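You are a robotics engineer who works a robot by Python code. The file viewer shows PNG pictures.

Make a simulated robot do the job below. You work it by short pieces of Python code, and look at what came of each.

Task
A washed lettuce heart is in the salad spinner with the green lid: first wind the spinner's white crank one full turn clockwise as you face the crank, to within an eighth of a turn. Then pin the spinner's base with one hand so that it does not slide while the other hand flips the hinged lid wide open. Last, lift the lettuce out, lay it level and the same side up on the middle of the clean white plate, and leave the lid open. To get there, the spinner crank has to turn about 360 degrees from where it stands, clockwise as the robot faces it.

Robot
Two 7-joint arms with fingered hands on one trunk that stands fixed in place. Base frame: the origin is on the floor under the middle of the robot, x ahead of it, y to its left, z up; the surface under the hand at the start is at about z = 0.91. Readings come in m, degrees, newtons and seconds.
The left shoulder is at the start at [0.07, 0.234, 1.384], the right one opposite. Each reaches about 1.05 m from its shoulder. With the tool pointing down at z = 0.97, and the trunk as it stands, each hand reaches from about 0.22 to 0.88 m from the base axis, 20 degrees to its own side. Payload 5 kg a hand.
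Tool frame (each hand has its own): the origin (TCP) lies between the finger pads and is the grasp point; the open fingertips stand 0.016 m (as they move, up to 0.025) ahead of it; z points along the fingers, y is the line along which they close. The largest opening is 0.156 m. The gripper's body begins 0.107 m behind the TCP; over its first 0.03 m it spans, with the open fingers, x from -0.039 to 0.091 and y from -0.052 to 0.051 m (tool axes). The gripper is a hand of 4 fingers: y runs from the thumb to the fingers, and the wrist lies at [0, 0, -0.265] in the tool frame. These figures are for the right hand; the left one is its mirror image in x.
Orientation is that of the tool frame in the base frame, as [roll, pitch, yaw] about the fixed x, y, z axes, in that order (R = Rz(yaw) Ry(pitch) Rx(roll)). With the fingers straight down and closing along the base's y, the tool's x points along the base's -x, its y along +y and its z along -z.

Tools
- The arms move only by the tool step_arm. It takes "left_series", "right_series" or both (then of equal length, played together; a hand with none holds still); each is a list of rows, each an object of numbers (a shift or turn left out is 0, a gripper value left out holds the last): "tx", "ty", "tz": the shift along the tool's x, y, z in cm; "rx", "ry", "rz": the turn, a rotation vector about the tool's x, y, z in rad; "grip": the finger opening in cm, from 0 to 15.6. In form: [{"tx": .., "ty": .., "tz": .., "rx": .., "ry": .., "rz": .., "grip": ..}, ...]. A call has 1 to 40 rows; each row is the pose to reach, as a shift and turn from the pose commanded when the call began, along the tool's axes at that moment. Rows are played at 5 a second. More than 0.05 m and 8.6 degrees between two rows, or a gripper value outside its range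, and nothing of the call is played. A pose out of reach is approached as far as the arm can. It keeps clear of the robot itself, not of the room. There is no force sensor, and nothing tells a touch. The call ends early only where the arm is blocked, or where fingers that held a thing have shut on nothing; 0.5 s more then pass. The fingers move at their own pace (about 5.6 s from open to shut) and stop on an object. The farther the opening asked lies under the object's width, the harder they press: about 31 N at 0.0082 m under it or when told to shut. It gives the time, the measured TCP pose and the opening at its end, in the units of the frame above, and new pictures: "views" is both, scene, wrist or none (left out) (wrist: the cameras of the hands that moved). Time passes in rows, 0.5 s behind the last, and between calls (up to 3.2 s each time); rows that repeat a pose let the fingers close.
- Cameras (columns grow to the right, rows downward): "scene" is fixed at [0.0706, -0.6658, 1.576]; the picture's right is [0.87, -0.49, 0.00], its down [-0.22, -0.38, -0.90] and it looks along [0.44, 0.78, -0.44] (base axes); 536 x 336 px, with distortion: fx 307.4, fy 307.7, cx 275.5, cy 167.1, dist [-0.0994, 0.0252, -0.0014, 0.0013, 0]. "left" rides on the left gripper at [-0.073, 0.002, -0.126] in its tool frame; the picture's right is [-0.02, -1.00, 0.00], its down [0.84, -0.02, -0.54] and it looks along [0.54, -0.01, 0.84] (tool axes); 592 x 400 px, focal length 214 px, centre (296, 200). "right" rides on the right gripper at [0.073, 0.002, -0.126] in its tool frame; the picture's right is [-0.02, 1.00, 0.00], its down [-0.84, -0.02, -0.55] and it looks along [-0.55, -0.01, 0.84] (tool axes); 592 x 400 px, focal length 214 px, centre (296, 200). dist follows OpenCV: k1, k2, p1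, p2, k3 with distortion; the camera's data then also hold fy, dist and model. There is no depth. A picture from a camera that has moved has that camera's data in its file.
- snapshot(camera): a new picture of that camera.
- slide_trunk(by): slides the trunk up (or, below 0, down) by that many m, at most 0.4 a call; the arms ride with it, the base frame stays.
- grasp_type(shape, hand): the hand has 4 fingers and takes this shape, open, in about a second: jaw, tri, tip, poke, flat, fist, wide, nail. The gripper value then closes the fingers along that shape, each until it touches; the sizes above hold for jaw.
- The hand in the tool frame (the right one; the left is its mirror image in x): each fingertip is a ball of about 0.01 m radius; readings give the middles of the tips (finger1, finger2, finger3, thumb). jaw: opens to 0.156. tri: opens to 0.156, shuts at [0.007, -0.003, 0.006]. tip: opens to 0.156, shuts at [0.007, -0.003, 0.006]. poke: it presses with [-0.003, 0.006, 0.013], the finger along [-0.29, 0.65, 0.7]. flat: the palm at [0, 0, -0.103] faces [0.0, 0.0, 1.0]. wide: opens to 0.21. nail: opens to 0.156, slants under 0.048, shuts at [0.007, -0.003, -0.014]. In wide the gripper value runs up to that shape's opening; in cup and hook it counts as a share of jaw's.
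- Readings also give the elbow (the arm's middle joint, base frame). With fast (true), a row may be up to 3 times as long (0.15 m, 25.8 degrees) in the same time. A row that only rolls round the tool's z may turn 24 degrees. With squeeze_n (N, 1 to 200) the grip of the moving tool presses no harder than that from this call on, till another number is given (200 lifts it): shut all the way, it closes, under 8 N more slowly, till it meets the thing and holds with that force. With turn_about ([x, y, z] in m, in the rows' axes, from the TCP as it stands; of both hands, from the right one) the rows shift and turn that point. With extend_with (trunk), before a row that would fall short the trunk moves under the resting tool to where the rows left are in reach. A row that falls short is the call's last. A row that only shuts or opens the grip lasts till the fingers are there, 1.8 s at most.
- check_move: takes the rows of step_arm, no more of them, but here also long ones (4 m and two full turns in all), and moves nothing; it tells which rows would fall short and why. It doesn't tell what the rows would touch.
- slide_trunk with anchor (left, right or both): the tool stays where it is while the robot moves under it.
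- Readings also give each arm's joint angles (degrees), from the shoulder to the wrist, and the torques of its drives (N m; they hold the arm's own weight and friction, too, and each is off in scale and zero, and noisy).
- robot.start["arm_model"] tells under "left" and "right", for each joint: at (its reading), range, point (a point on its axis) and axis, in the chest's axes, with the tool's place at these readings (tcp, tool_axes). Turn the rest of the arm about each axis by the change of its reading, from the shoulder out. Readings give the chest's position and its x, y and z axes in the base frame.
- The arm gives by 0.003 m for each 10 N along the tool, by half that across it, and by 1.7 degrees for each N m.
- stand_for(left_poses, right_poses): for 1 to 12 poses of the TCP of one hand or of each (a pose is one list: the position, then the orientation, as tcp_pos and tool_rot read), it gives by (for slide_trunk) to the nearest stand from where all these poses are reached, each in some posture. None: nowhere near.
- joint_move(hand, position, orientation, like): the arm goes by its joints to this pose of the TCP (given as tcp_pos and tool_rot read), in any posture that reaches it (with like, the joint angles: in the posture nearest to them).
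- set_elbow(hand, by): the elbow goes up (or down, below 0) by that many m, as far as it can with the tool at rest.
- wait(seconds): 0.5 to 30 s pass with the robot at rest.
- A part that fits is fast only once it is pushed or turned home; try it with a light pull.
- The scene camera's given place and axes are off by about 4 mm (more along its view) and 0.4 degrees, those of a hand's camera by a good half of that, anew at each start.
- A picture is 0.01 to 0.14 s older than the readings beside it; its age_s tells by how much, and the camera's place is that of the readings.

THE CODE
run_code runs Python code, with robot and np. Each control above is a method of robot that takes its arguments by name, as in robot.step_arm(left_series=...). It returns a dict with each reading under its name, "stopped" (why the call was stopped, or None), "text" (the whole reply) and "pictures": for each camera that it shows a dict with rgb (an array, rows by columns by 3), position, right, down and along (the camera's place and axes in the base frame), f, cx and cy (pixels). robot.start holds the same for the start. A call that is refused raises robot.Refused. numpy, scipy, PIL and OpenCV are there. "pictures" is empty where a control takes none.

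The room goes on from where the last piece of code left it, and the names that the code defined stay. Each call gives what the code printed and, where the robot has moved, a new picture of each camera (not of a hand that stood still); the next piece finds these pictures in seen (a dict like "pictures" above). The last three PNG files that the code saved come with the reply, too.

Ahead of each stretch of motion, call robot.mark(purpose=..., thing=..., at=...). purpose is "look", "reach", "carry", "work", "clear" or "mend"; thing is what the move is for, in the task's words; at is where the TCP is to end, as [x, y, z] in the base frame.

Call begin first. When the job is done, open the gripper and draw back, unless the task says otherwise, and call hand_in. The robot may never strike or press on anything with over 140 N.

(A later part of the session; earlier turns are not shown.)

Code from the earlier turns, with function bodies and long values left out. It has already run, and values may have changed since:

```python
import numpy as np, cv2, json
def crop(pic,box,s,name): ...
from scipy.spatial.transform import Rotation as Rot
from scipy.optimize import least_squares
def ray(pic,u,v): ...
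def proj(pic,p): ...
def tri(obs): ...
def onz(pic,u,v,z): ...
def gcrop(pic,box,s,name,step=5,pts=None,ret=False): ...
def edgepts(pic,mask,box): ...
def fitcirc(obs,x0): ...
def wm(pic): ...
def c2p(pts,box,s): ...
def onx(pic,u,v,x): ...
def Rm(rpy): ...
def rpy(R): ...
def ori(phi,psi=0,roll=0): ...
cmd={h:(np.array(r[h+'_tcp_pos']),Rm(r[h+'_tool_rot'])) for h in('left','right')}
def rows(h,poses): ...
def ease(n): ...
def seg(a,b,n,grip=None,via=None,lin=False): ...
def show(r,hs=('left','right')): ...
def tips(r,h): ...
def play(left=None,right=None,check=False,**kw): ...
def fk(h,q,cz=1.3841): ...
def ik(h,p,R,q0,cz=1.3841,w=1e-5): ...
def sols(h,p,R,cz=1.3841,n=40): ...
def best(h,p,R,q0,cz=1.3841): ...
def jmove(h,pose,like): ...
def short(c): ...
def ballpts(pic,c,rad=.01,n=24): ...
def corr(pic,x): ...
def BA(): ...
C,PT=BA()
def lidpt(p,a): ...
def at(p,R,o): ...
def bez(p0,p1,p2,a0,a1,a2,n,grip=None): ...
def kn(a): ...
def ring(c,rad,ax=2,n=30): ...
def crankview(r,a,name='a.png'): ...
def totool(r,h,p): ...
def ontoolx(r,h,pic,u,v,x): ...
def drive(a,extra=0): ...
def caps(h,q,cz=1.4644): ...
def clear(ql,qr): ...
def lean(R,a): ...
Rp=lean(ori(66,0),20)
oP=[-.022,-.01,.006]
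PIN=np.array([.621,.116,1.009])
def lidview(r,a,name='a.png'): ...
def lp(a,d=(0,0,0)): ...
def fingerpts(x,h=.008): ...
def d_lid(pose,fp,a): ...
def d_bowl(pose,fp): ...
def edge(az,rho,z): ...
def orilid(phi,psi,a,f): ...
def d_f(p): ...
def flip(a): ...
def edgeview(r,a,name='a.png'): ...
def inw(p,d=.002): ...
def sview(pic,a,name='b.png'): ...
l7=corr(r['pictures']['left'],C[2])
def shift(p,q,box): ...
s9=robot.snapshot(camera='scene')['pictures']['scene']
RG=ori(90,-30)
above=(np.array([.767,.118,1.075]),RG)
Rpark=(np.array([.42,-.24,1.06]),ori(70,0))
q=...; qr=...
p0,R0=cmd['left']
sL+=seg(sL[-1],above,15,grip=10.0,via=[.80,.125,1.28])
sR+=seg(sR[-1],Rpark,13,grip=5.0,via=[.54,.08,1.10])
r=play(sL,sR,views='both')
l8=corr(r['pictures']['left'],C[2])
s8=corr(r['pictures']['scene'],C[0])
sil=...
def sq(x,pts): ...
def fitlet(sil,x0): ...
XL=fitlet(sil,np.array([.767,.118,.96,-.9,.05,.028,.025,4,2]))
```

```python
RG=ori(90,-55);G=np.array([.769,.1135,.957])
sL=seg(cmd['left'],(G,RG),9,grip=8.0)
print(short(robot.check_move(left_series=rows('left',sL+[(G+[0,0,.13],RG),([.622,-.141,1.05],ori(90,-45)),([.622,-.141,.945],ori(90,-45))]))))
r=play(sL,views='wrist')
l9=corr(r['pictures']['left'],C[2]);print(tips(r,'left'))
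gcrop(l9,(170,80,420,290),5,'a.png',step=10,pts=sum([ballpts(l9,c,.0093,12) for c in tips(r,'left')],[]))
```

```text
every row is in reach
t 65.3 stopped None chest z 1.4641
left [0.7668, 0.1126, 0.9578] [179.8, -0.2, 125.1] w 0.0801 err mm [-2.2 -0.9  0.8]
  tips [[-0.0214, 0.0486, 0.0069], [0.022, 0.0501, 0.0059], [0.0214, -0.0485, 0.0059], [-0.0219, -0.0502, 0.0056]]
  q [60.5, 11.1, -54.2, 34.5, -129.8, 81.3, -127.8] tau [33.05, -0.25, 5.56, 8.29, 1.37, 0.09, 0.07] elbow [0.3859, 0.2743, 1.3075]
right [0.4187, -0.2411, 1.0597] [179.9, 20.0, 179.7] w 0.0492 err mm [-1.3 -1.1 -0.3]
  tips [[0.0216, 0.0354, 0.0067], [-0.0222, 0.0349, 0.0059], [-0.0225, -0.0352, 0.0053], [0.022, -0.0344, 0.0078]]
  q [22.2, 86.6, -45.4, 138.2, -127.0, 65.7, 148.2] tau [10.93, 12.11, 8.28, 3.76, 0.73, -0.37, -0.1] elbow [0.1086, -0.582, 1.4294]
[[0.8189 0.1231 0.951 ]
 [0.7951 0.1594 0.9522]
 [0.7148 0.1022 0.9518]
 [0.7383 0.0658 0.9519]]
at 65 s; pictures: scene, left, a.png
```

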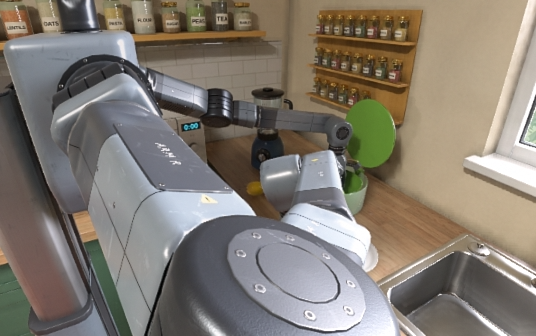

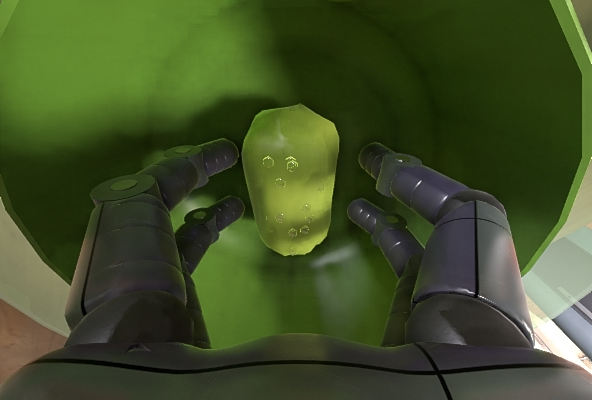

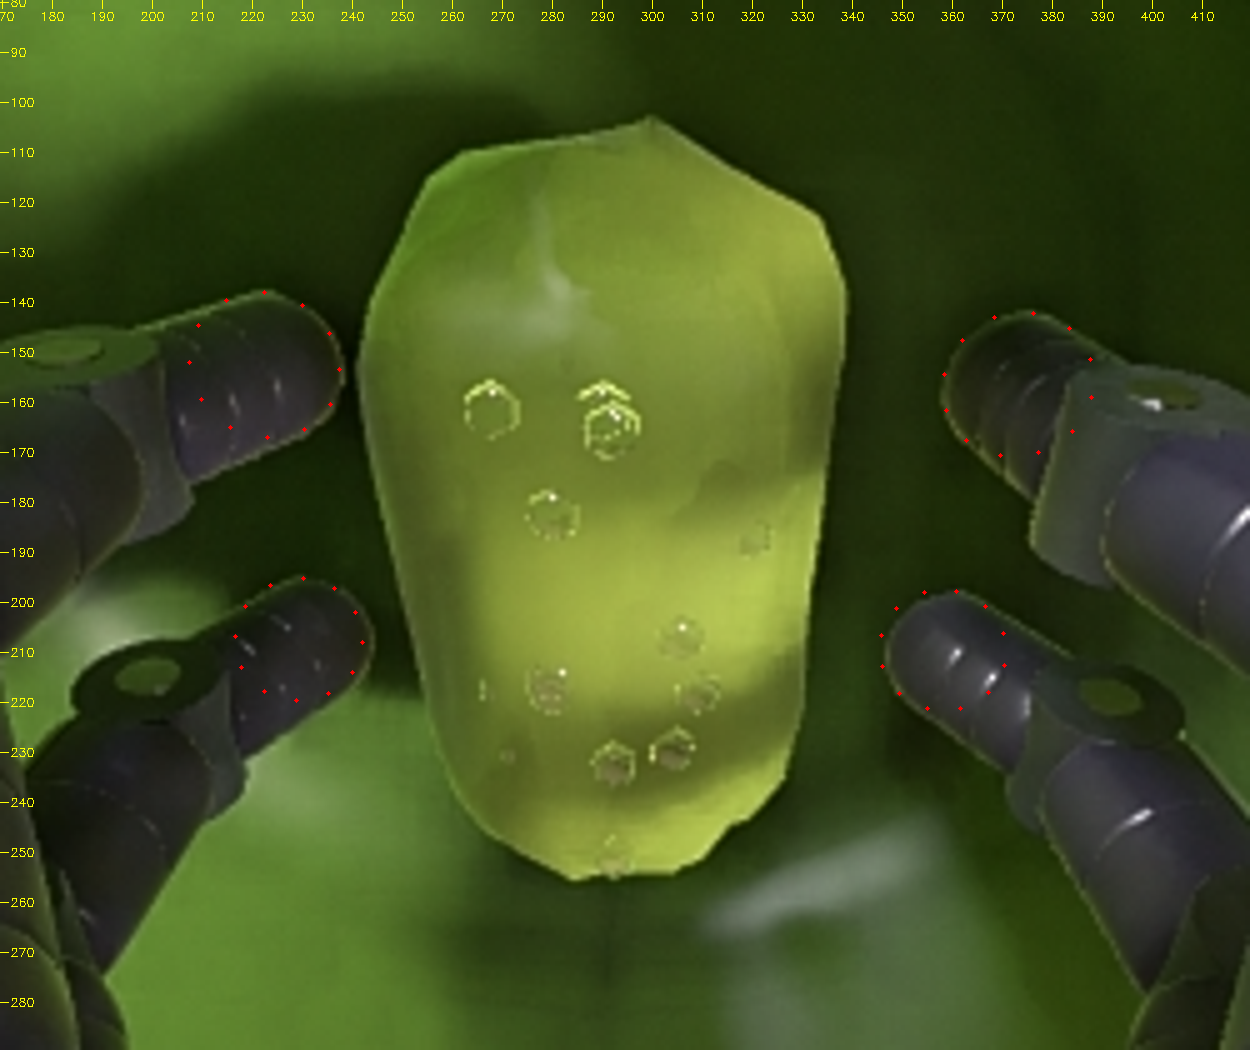

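```python
sil.append((l9,c2p([(655,118),(820,215),(848,295),(828,470),(805,690),(785,778),(700,865),(575,882),(485,832),(445,770),(400,580),(360,370),(372,295),(428,178),(465,152)],(170,80),5)))
XL=fitlet(sil,XL)
dr=[((310.5,112.5),(292,165.5)),((299,121.5),(280,182.5)),((298.7,106.5),(268,162)),((288.5,143),(279,218)),((291,156),(292.3,232.3)),((297,157.5),(304,229.3)),((304.3,143.3),(306,207))]
DR=np.array([tri([(l8,*a),(l9,*b)])[0] for a,b in dr]);print(DR)
G2=G+RG[:,1]*.003+[0,0,-.003]
sL=seg(cmd['left'],(G2,RG),2,grip=7.2)+[(G2,RG,0.0)]
r=play(sL,squeeze_n=16,views='wrist')
l10=corr(r['pictures']['left'],C[2]);print(tips(r,'left'));rG=r
gcrop(l10,(170,80,420,290),5,'a.png',step=10,pts=DR)
```

```text
[ 0.7677  0.1152  0.9538 -0.941   0.0533  0.03    0.0274  3.8614  2.0855] -53.91426324908385 0.030093396656432344
[[0.7871 0.0891 0.9884]
 [0.7845 0.1032 0.9829]
 [0.7965 0.0969 0.983 ]
 [0.7713 0.1229 0.9843]
 [0.7576 0.1278 0.9836]
 [0.7517 0.1235 0.9806]
 [0.7616 0.1091 0.9801]]
t 67.1 stopped None chest z 1.4641
left [0.7692, 0.1158, 0.9533] [179.8, -0.2, 125.1] w 0.0532 err mm [-2.3  0.6 -0.7]
  tips [[-0.0222, 0.0341, 0.006], [0.0218, 0.0356, 0.0061], [0.0217, -0.0362, 0.0066], [-0.0221, -0.0361, 0.0053]]
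  q [60.8, 10.5, -54.2, 32.7, -129.9, 80.5, -128.5] tau [34.14, -1.11, 5.78, 8.34, 1.52, 0.09, 0.02] elbow [0.3857, 0.2689, 1.3093]
right [0.4187, -0.2408, 1.0597] [179.9, 20.0, 179.7] w 0.0492 err mm [-1.3 -0.8 -0.3]
  tips [[0.0216, 0.0354, 0.0067], [-0.0222, 0.0349, 0.0059], [-0.0225, -0.0352, 0.0053], [0.022, -0.0344, 0.0078]]
  q [22.2, 86.6, -45.4, 138.2, -127.0, 65.7, 148.2] tau [10.56, 12.66, 8.72, 3.97, 0.73, -0.3, -0.09] elbow [0.1086, -0.582, 1.4294]
[[0.8099 0.1173 0.9473]
 [0.7858 0.1541 0.9474]
 [0.7271 0.1128 0.9466]
 [0.7524 0.077  0.9478]]
at 67 s; pictures: scene, left, a.png
```

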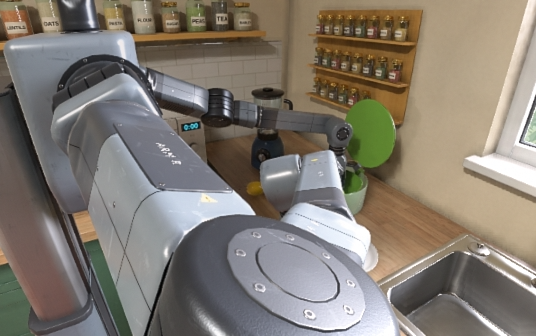

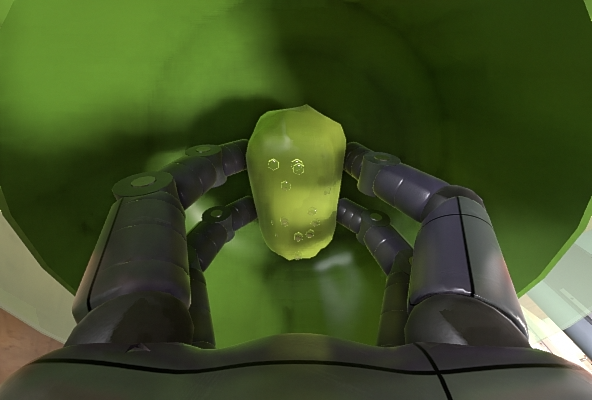

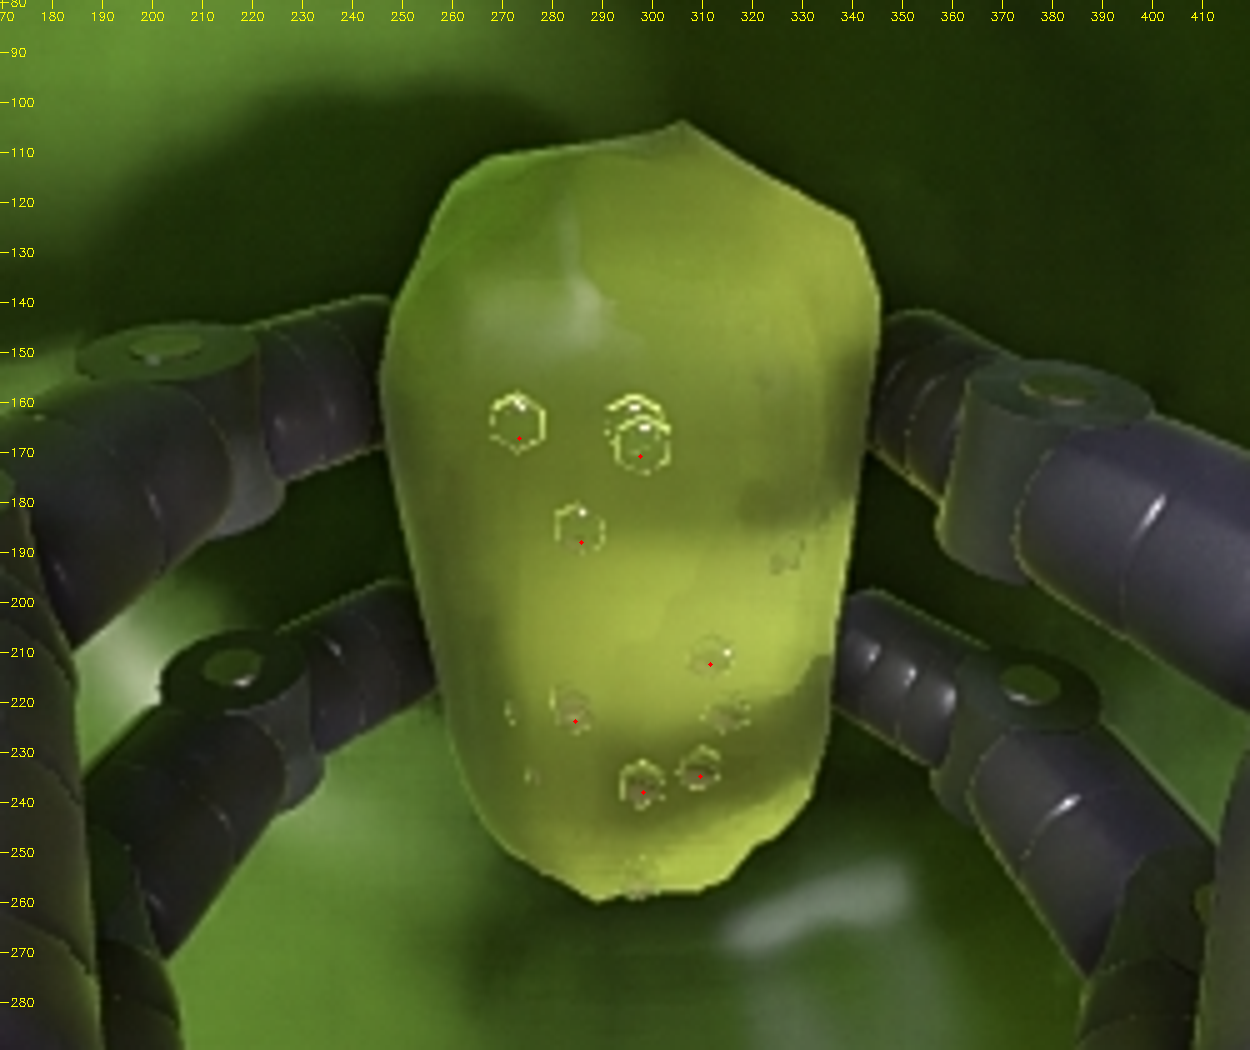

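```python
PL=np.array([.6222,-.1409])
from scipy.interpolate import CubicSpline, PchipInterpolator
W=np.array([G2,G2+[0,0,.06],G2+[-.008,-.014,.125],[.715,.018,1.10],[.65,-.093,1.075],[PL[0]+.002,PL[1]+.003,1.02],[PL[0],PL[1],.975]])
s=np.r_[0,np.cumsum(np.linalg.norm(np.diff(W,axis=0),axis=1))];f=PchipInterpolator(s,W)
sL=[(f(x*s[-1]),RG) for x in ease(22)]
print(short(robot.check_move(left_series=rows('left',sL+[([*PL,.94],RG)]))))
robot.mark(purpose='carry',thing="lettuce heart",at=[float(PL[0]),float(PL[1]),.943])
r=play(sL,views='wrist')
l11=corr(r['pictures']['left'],C[2]);r11=corr(robot.snapshot(camera='right')['pictures']['right'],C[1])
gcrop(l11,(130,0,460,310),4,'a.png',step=10,pts=ring([*PL,.928],.1,2,40)+list(DR+np.array(r['left_tcp_pos'])-rG['left_tcp_pos']))
gcrop(r11,(290,140,430,270),8,'b.png',step=10,pts=ring([*PL,.928],.1,2,40))
```

```text
every row is in reach
t 72.1 stopped None chest z 1.4636
left [0.6209, -0.142, 0.9753] [-179.8, 0.0, 124.6] w 0.0531 err mm [-1.3 -1.1  0.3]
  tips [[-0.0222, 0.0341, 0.006], [0.0218, 0.0356, 0.0061], [0.0217, -0.0362, 0.0066], [-0.0221, -0.0361, 0.0053]]
  q [53.8, -1.6, -60.9, 54.1, -135.7, 89.1, -99.0] tau [29.17, -6.86, 7.83, 10.03, 1.53, 0.01, 0.07] elbow [0.3607, 0.1936, 1.2707]
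right [0.4185, -0.241, 1.0597] [179.9, 20.0, 179.7] w 0.0492 err mm [-1.5 -1.  -0.3]
  tips [[0.0216, 0.0354, 0.0067], [-0.0222, 0.0349, 0.0059], [-0.0225, -0.0352, 0.0053], [0.022, -0.0344, 0.0078]]
  q [22.2, 86.6, -45.5, 138.2, -127.1, 65.7, 148.2] tau [10.35, 13.25, 8.38, 3.7, 0.68, -0.3, -0.06] elbow [0.1086, -0.582, 1.4294]
at 72 s; pictures: scene, left, a.png, b.png
```

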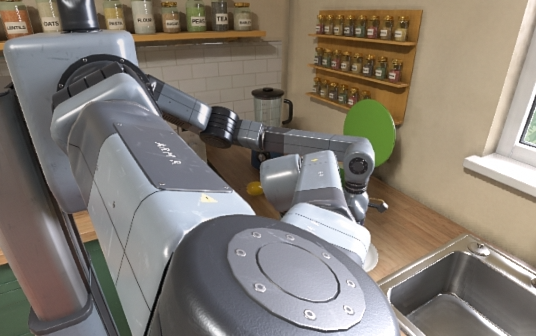

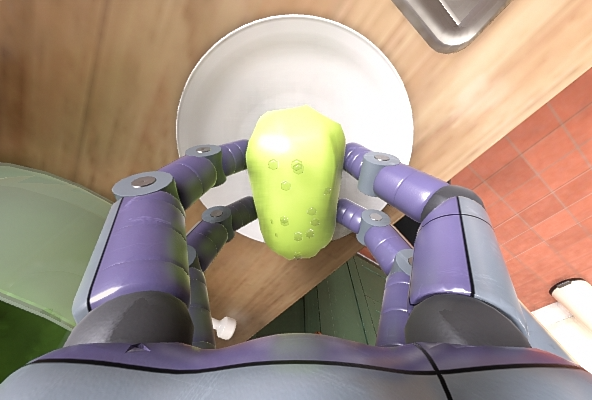

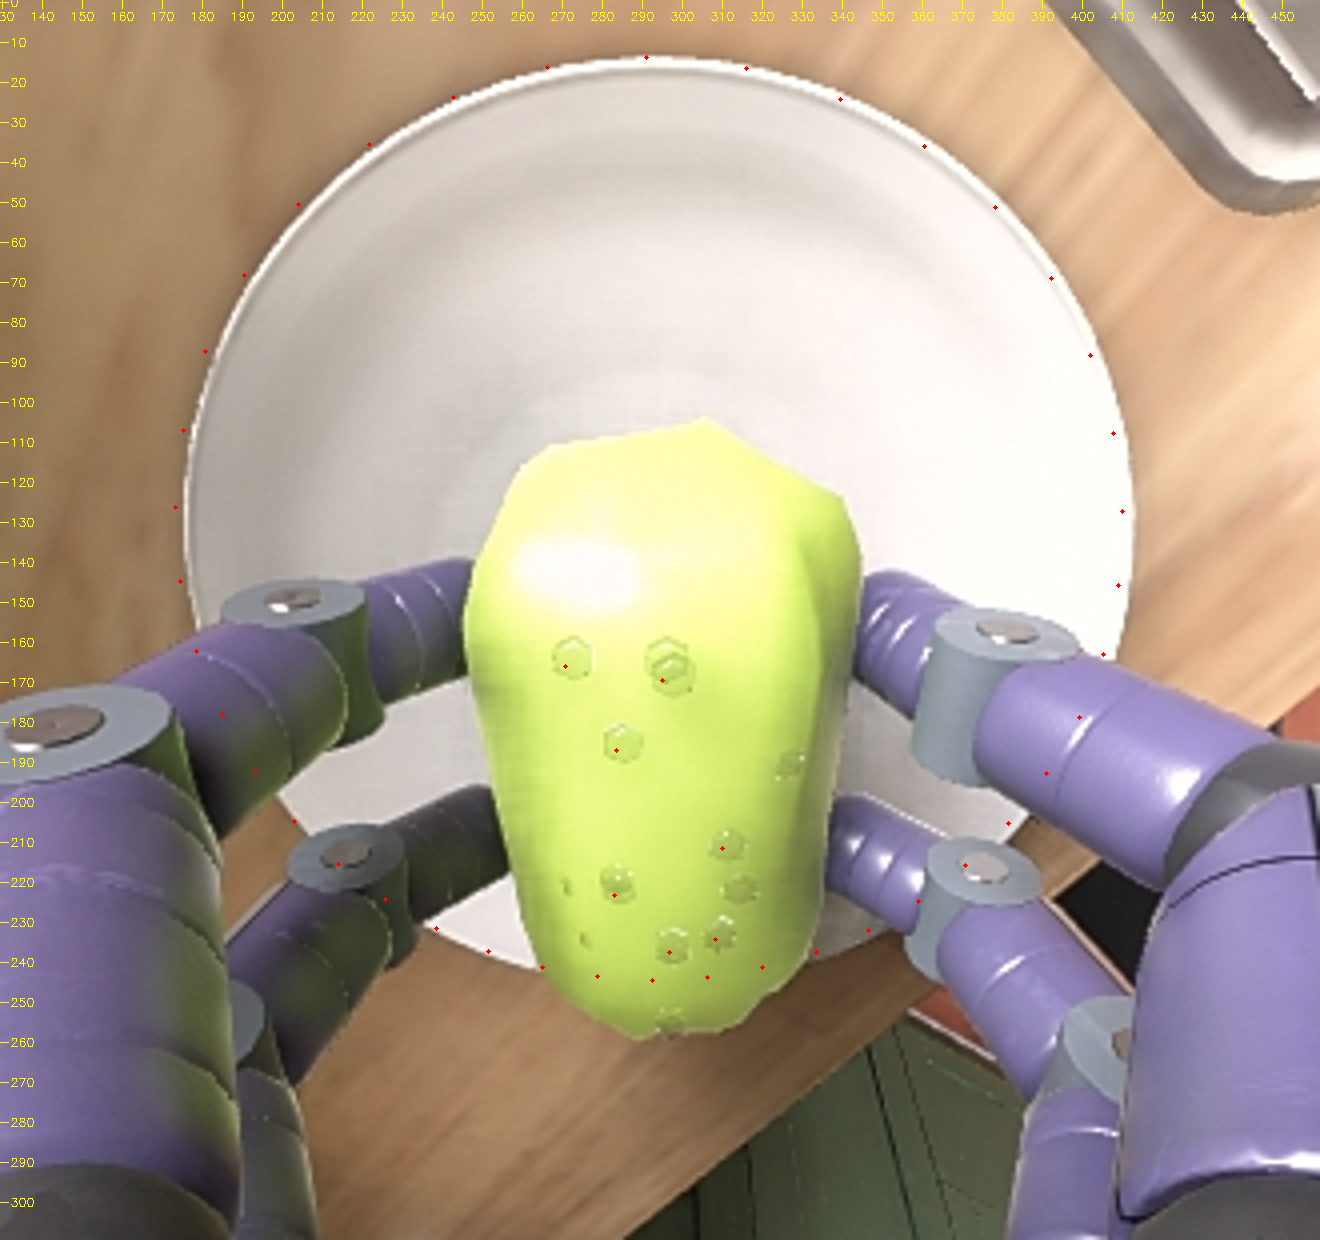

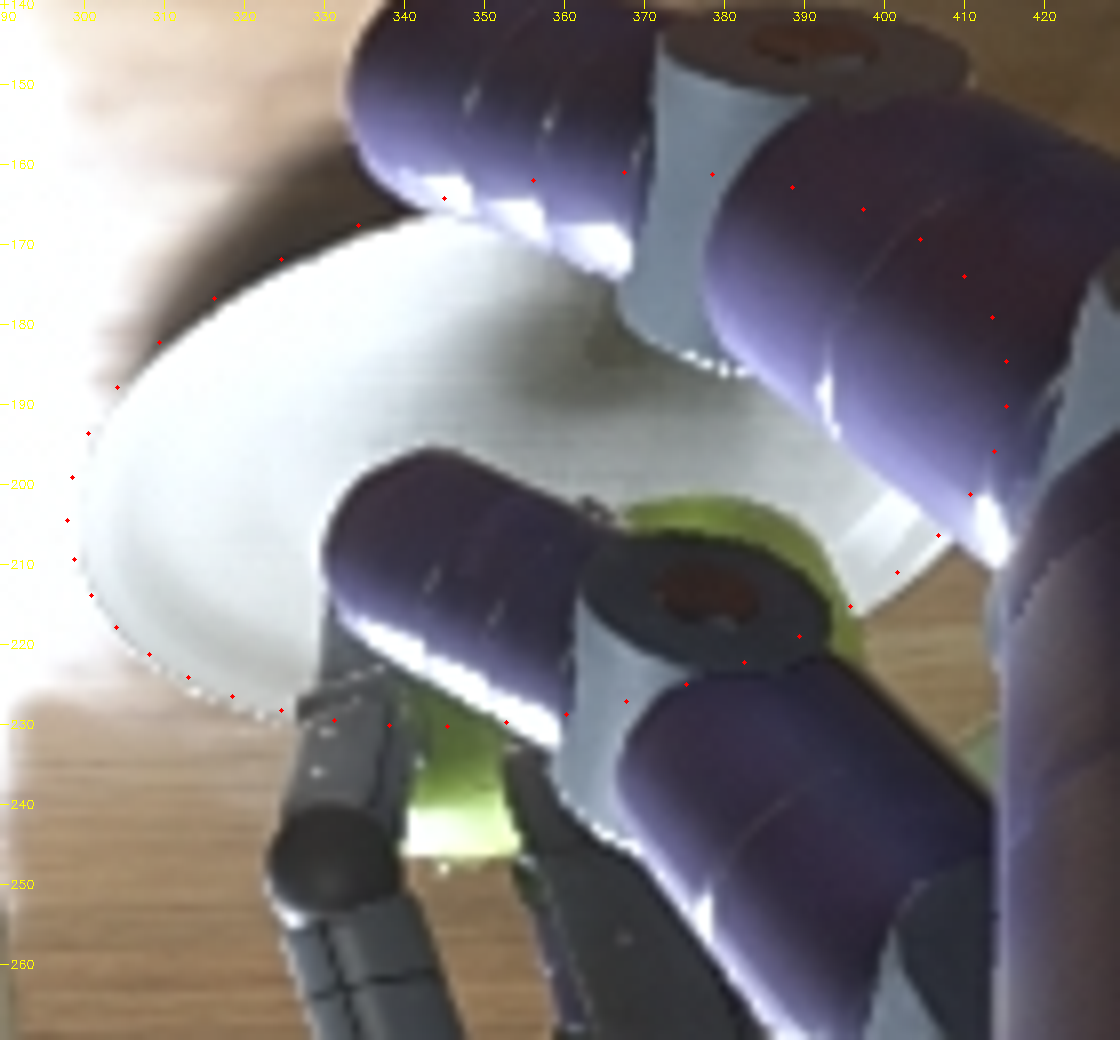

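```python
XY=[.6228,-.1405]
r=play(seg(cmd['left'],([*XY,.9435],RG),5))
z=.9435
while z>.937 and r['left_joint torques'][0]>27.6 and r['left_tcp_pos'][2]-z<.0018:
    z-=.002;r=play([([*XY,z],RG)])
print(z)
```

```text
t 73.5 stopped None chest z 1.4637
left [0.6212, -0.141, 0.9449] [-179.9, 0.0, 124.6] w 0.0531 err mm [-1.6 -0.5  1.4]
  tips [[-0.0222, 0.0341, 0.006], [0.0218, 0.0356, 0.0061], [0.0217, -0.0362, 0.0066], [-0.0221, -0.0361, 0.0053]]
  q [52.8, -2.6, -61.8, 50.4, -136.1, 85.6, -100.2] tau [26.95, -6.64, 6.26, 8.97, 1.26, -0.09, 0.05] elbow [0.3583, 0.191, 1.2648]
right [0.4181, -0.2407, 1.0601] [179.9, 20.0, 179.7] w 0.0492 err mm [-1.9 -0.7  0.1]
  tips [[0.0216, 0.0354, 0.0067], [-0.0222, 0.0349, 0.0059], [-0.0225, -0.0352, 0.0053], [0.022, -0.0344, 0.0078]]
  q [22.2, 86.6, -45.5, 138.2, -127.1, 65.7, 148.2] tau [9.86, 12.44, 9.23, 3.5, 0.58, -0.3, -0.02] elbow [0.1086, -0.582, 1.4294]
0.9435
at 73 s; pictures: scene, left
```

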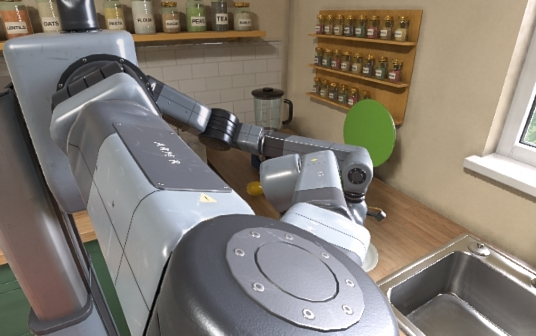

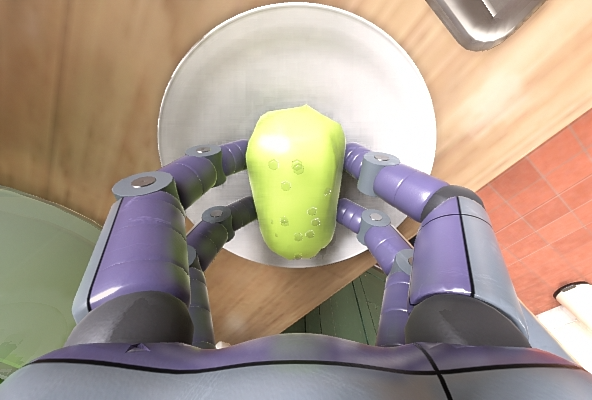

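```python
up=np.array([.615,-.10,1.11])
robot.mark(purpose='clear',thing="lettuce heart",at=[float(x) for x in up])
sL=[(*cmd['left'],8.8)]+seg(cmd['left'],(up,RG),8,grip=10.0,via=[*XY,1.07])
r=play(sL,views='both',squeeze_n=200)
l12=corr(r['pictures']['left'],C[2]);r12=corr(robot.snapshot(camera='right')['pictures']['right'],C[1])
gcrop(l12,(190,0,420,200),5,'a.png',step=10,pts=ring([*PL,.928],.1,2,40)+list(DR+np.array([.6212,-.141,.9449])-rG['left_tcp_pos']))
gcrop(r12,(290,140,580,300),4,'b.png',step=10,pts=ring([.5592,.0833,.9662],.012,0,12))
sview(r['pictures']['scene'],95.5,'c.png')
```

```text
t 76.7 stopped None chest z 1.4635
left [0.614, -0.0985, 1.1079] [-179.9, 0.1, 124.6] w 0.0989 err mm [-1.   1.5 -2.1]
  tips [[-0.021, 0.0592, 0.0059], [0.0216, 0.0589, 0.0056], [0.0224, -0.0582, 0.0064], [-0.0224, -0.0593, 0.0068]]
  q [58.7, 7.0, -56.7, 71.5, -129.5, 103.3, -95.0] tau [29.48, -5.26, 9.54, 8.12, 1.48, 0.18, -0.02] elbow [0.3814, 0.2516, 1.296]
right [0.4184, -0.2408, 1.0598] [179.9, 20.0, 179.7] w 0.0492 err mm [-1.6 -0.8 -0.2]
  tips [[0.0216, 0.0354, 0.0067], [-0.0222, 0.0349, 0.0059], [-0.0225, -0.0352, 0.0053], [0.022, -0.0344, 0.0078]]
  q [22.3, 86.7, -45.4, 138.3, -126.9, 65.7, 148.1] tau [10.91, 12.52, 8.56, 3.39, 0.62, -0.22, 0.0] elbow [0.1086, -0.582, 1.4294]
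at 77 s; pictures: scene, left, a.png, b.png, c.png
```

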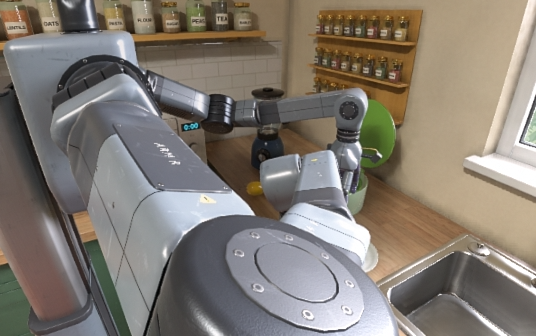

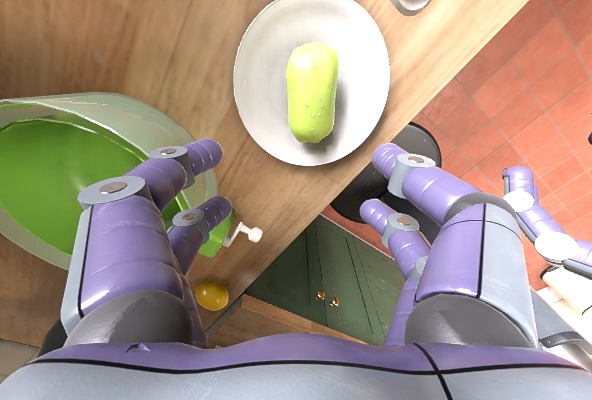

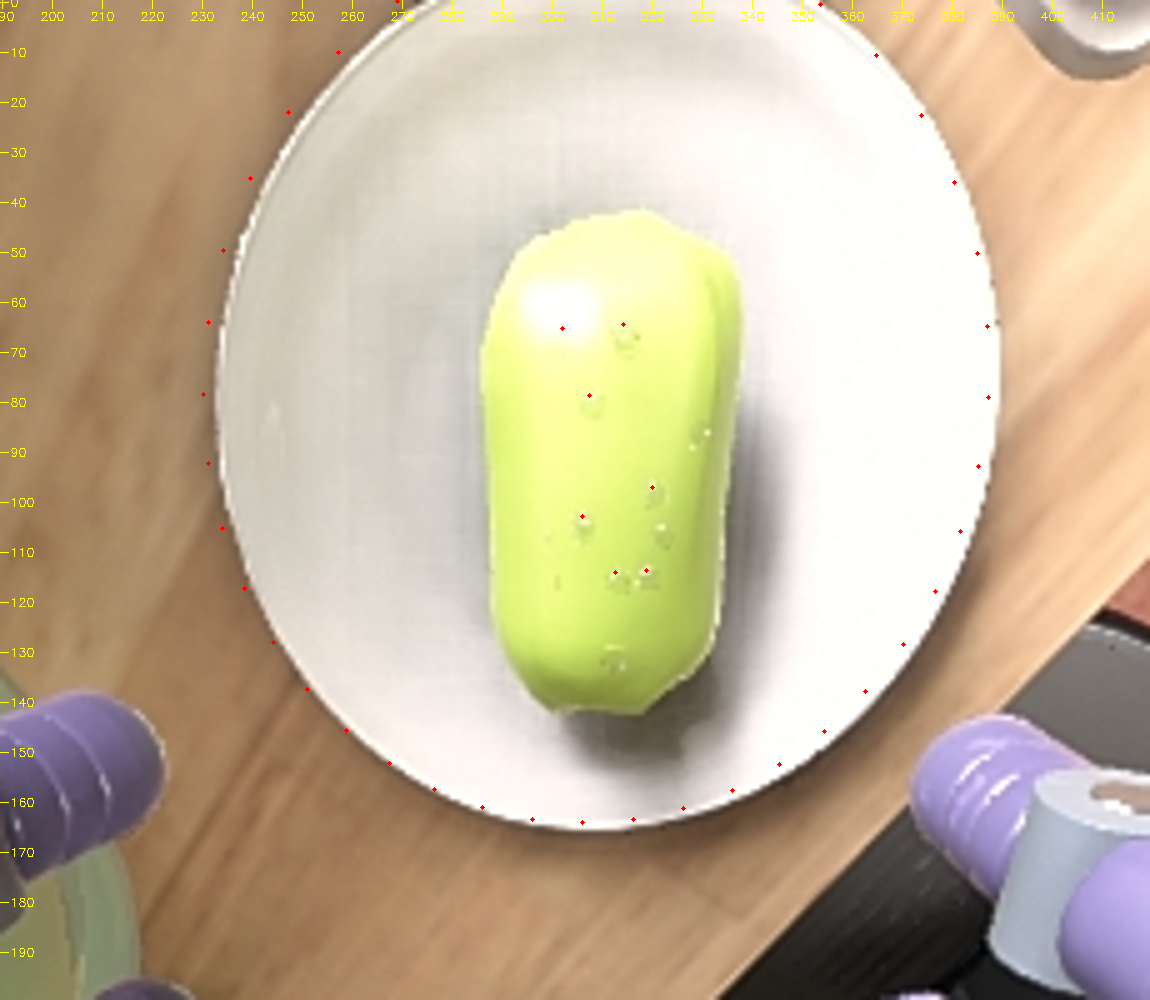

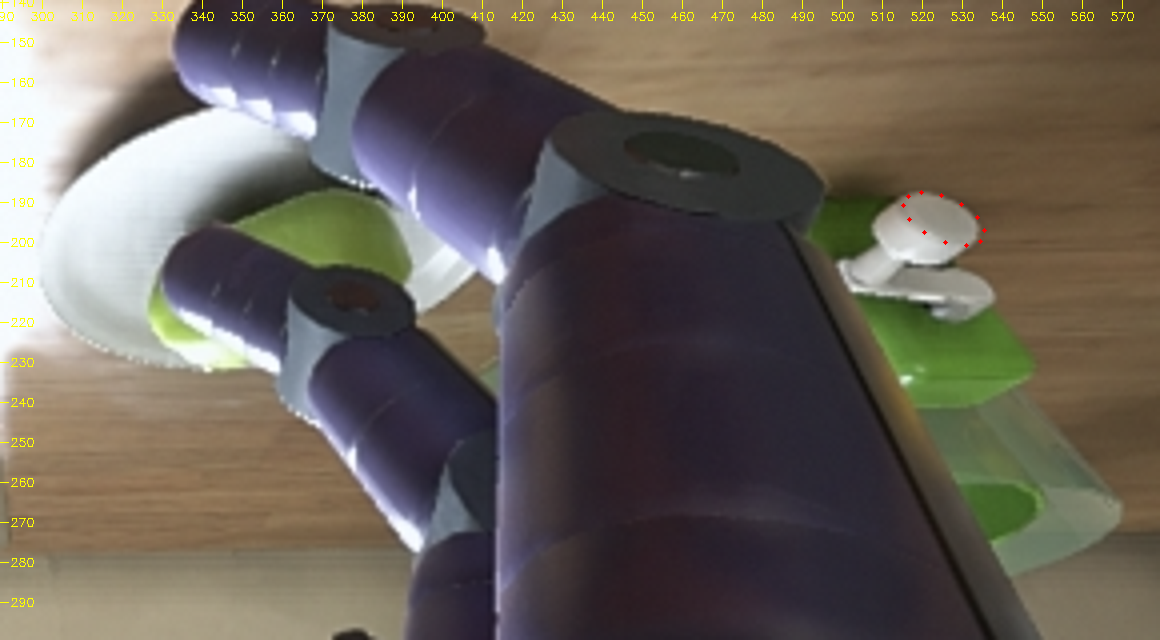

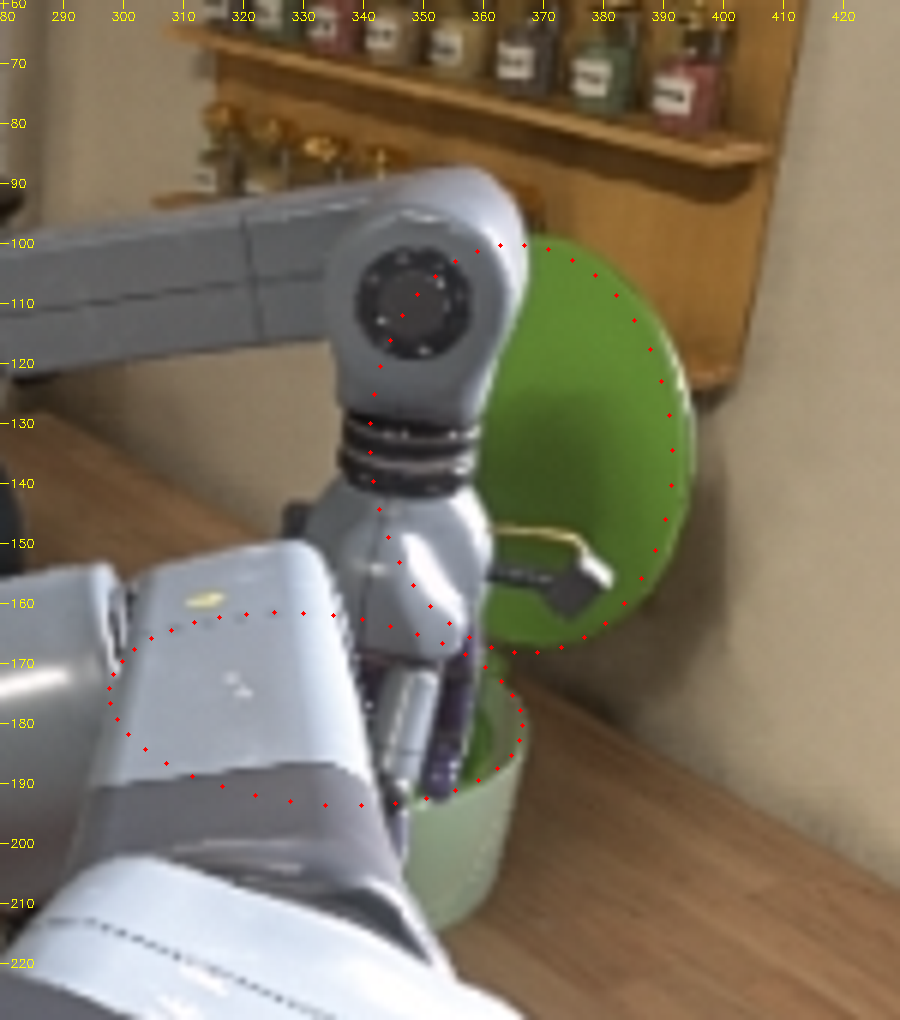

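```python
pts=np.array([onz(l12,u,v,.928) for u,v in c2p([(218,400),(250,220),(330,90),(890,70),(965,190),(1000,370),(960,560),(850,730),(600,831),(400,775),(270,620)],(190,0),5)])
s=least_squares(lambda x:np.hypot(*(pts[:,:2]-x[:2]).T)-x[2],[.62,-.14,.1]).x
e=np.array([onz(l12,u,v,.945) for u,v in c2p([(615,212),(600,713),(486,470),(732,470)],(190,0),5)])
print('plate',s,'lettuce',e[:2].mean(0),e[2:].mean(0),'offset mm',(e[:2].mean(0)[:2]-s[:2])*1000)
k=tri([(l12,255.5,235),(r12,520.5,196.5)])[0];print('crank knob',k,360+np.degrees(np.arctan2(.970-k[2],.1184-k[1])))
print('lid shift px',shift(s8,r['pictures']['scene'],(382,100,402,140)))
```

```text
plate [ 0.6182 -0.1407  0.1002] lettuce [ 0.618  -0.1392  0.945 ] [ 0.6205 -0.1432  0.945 ] offset mm [-0.1497  1.4964]
crank knob [0.5648 0.0806 0.9661] 365.90588384893255
lid shift px [0.0365 0.013 ]
at 77 s; pictures: none, as the robot has not moved
```

Request:
hand_in()

```text
Handed in.
```

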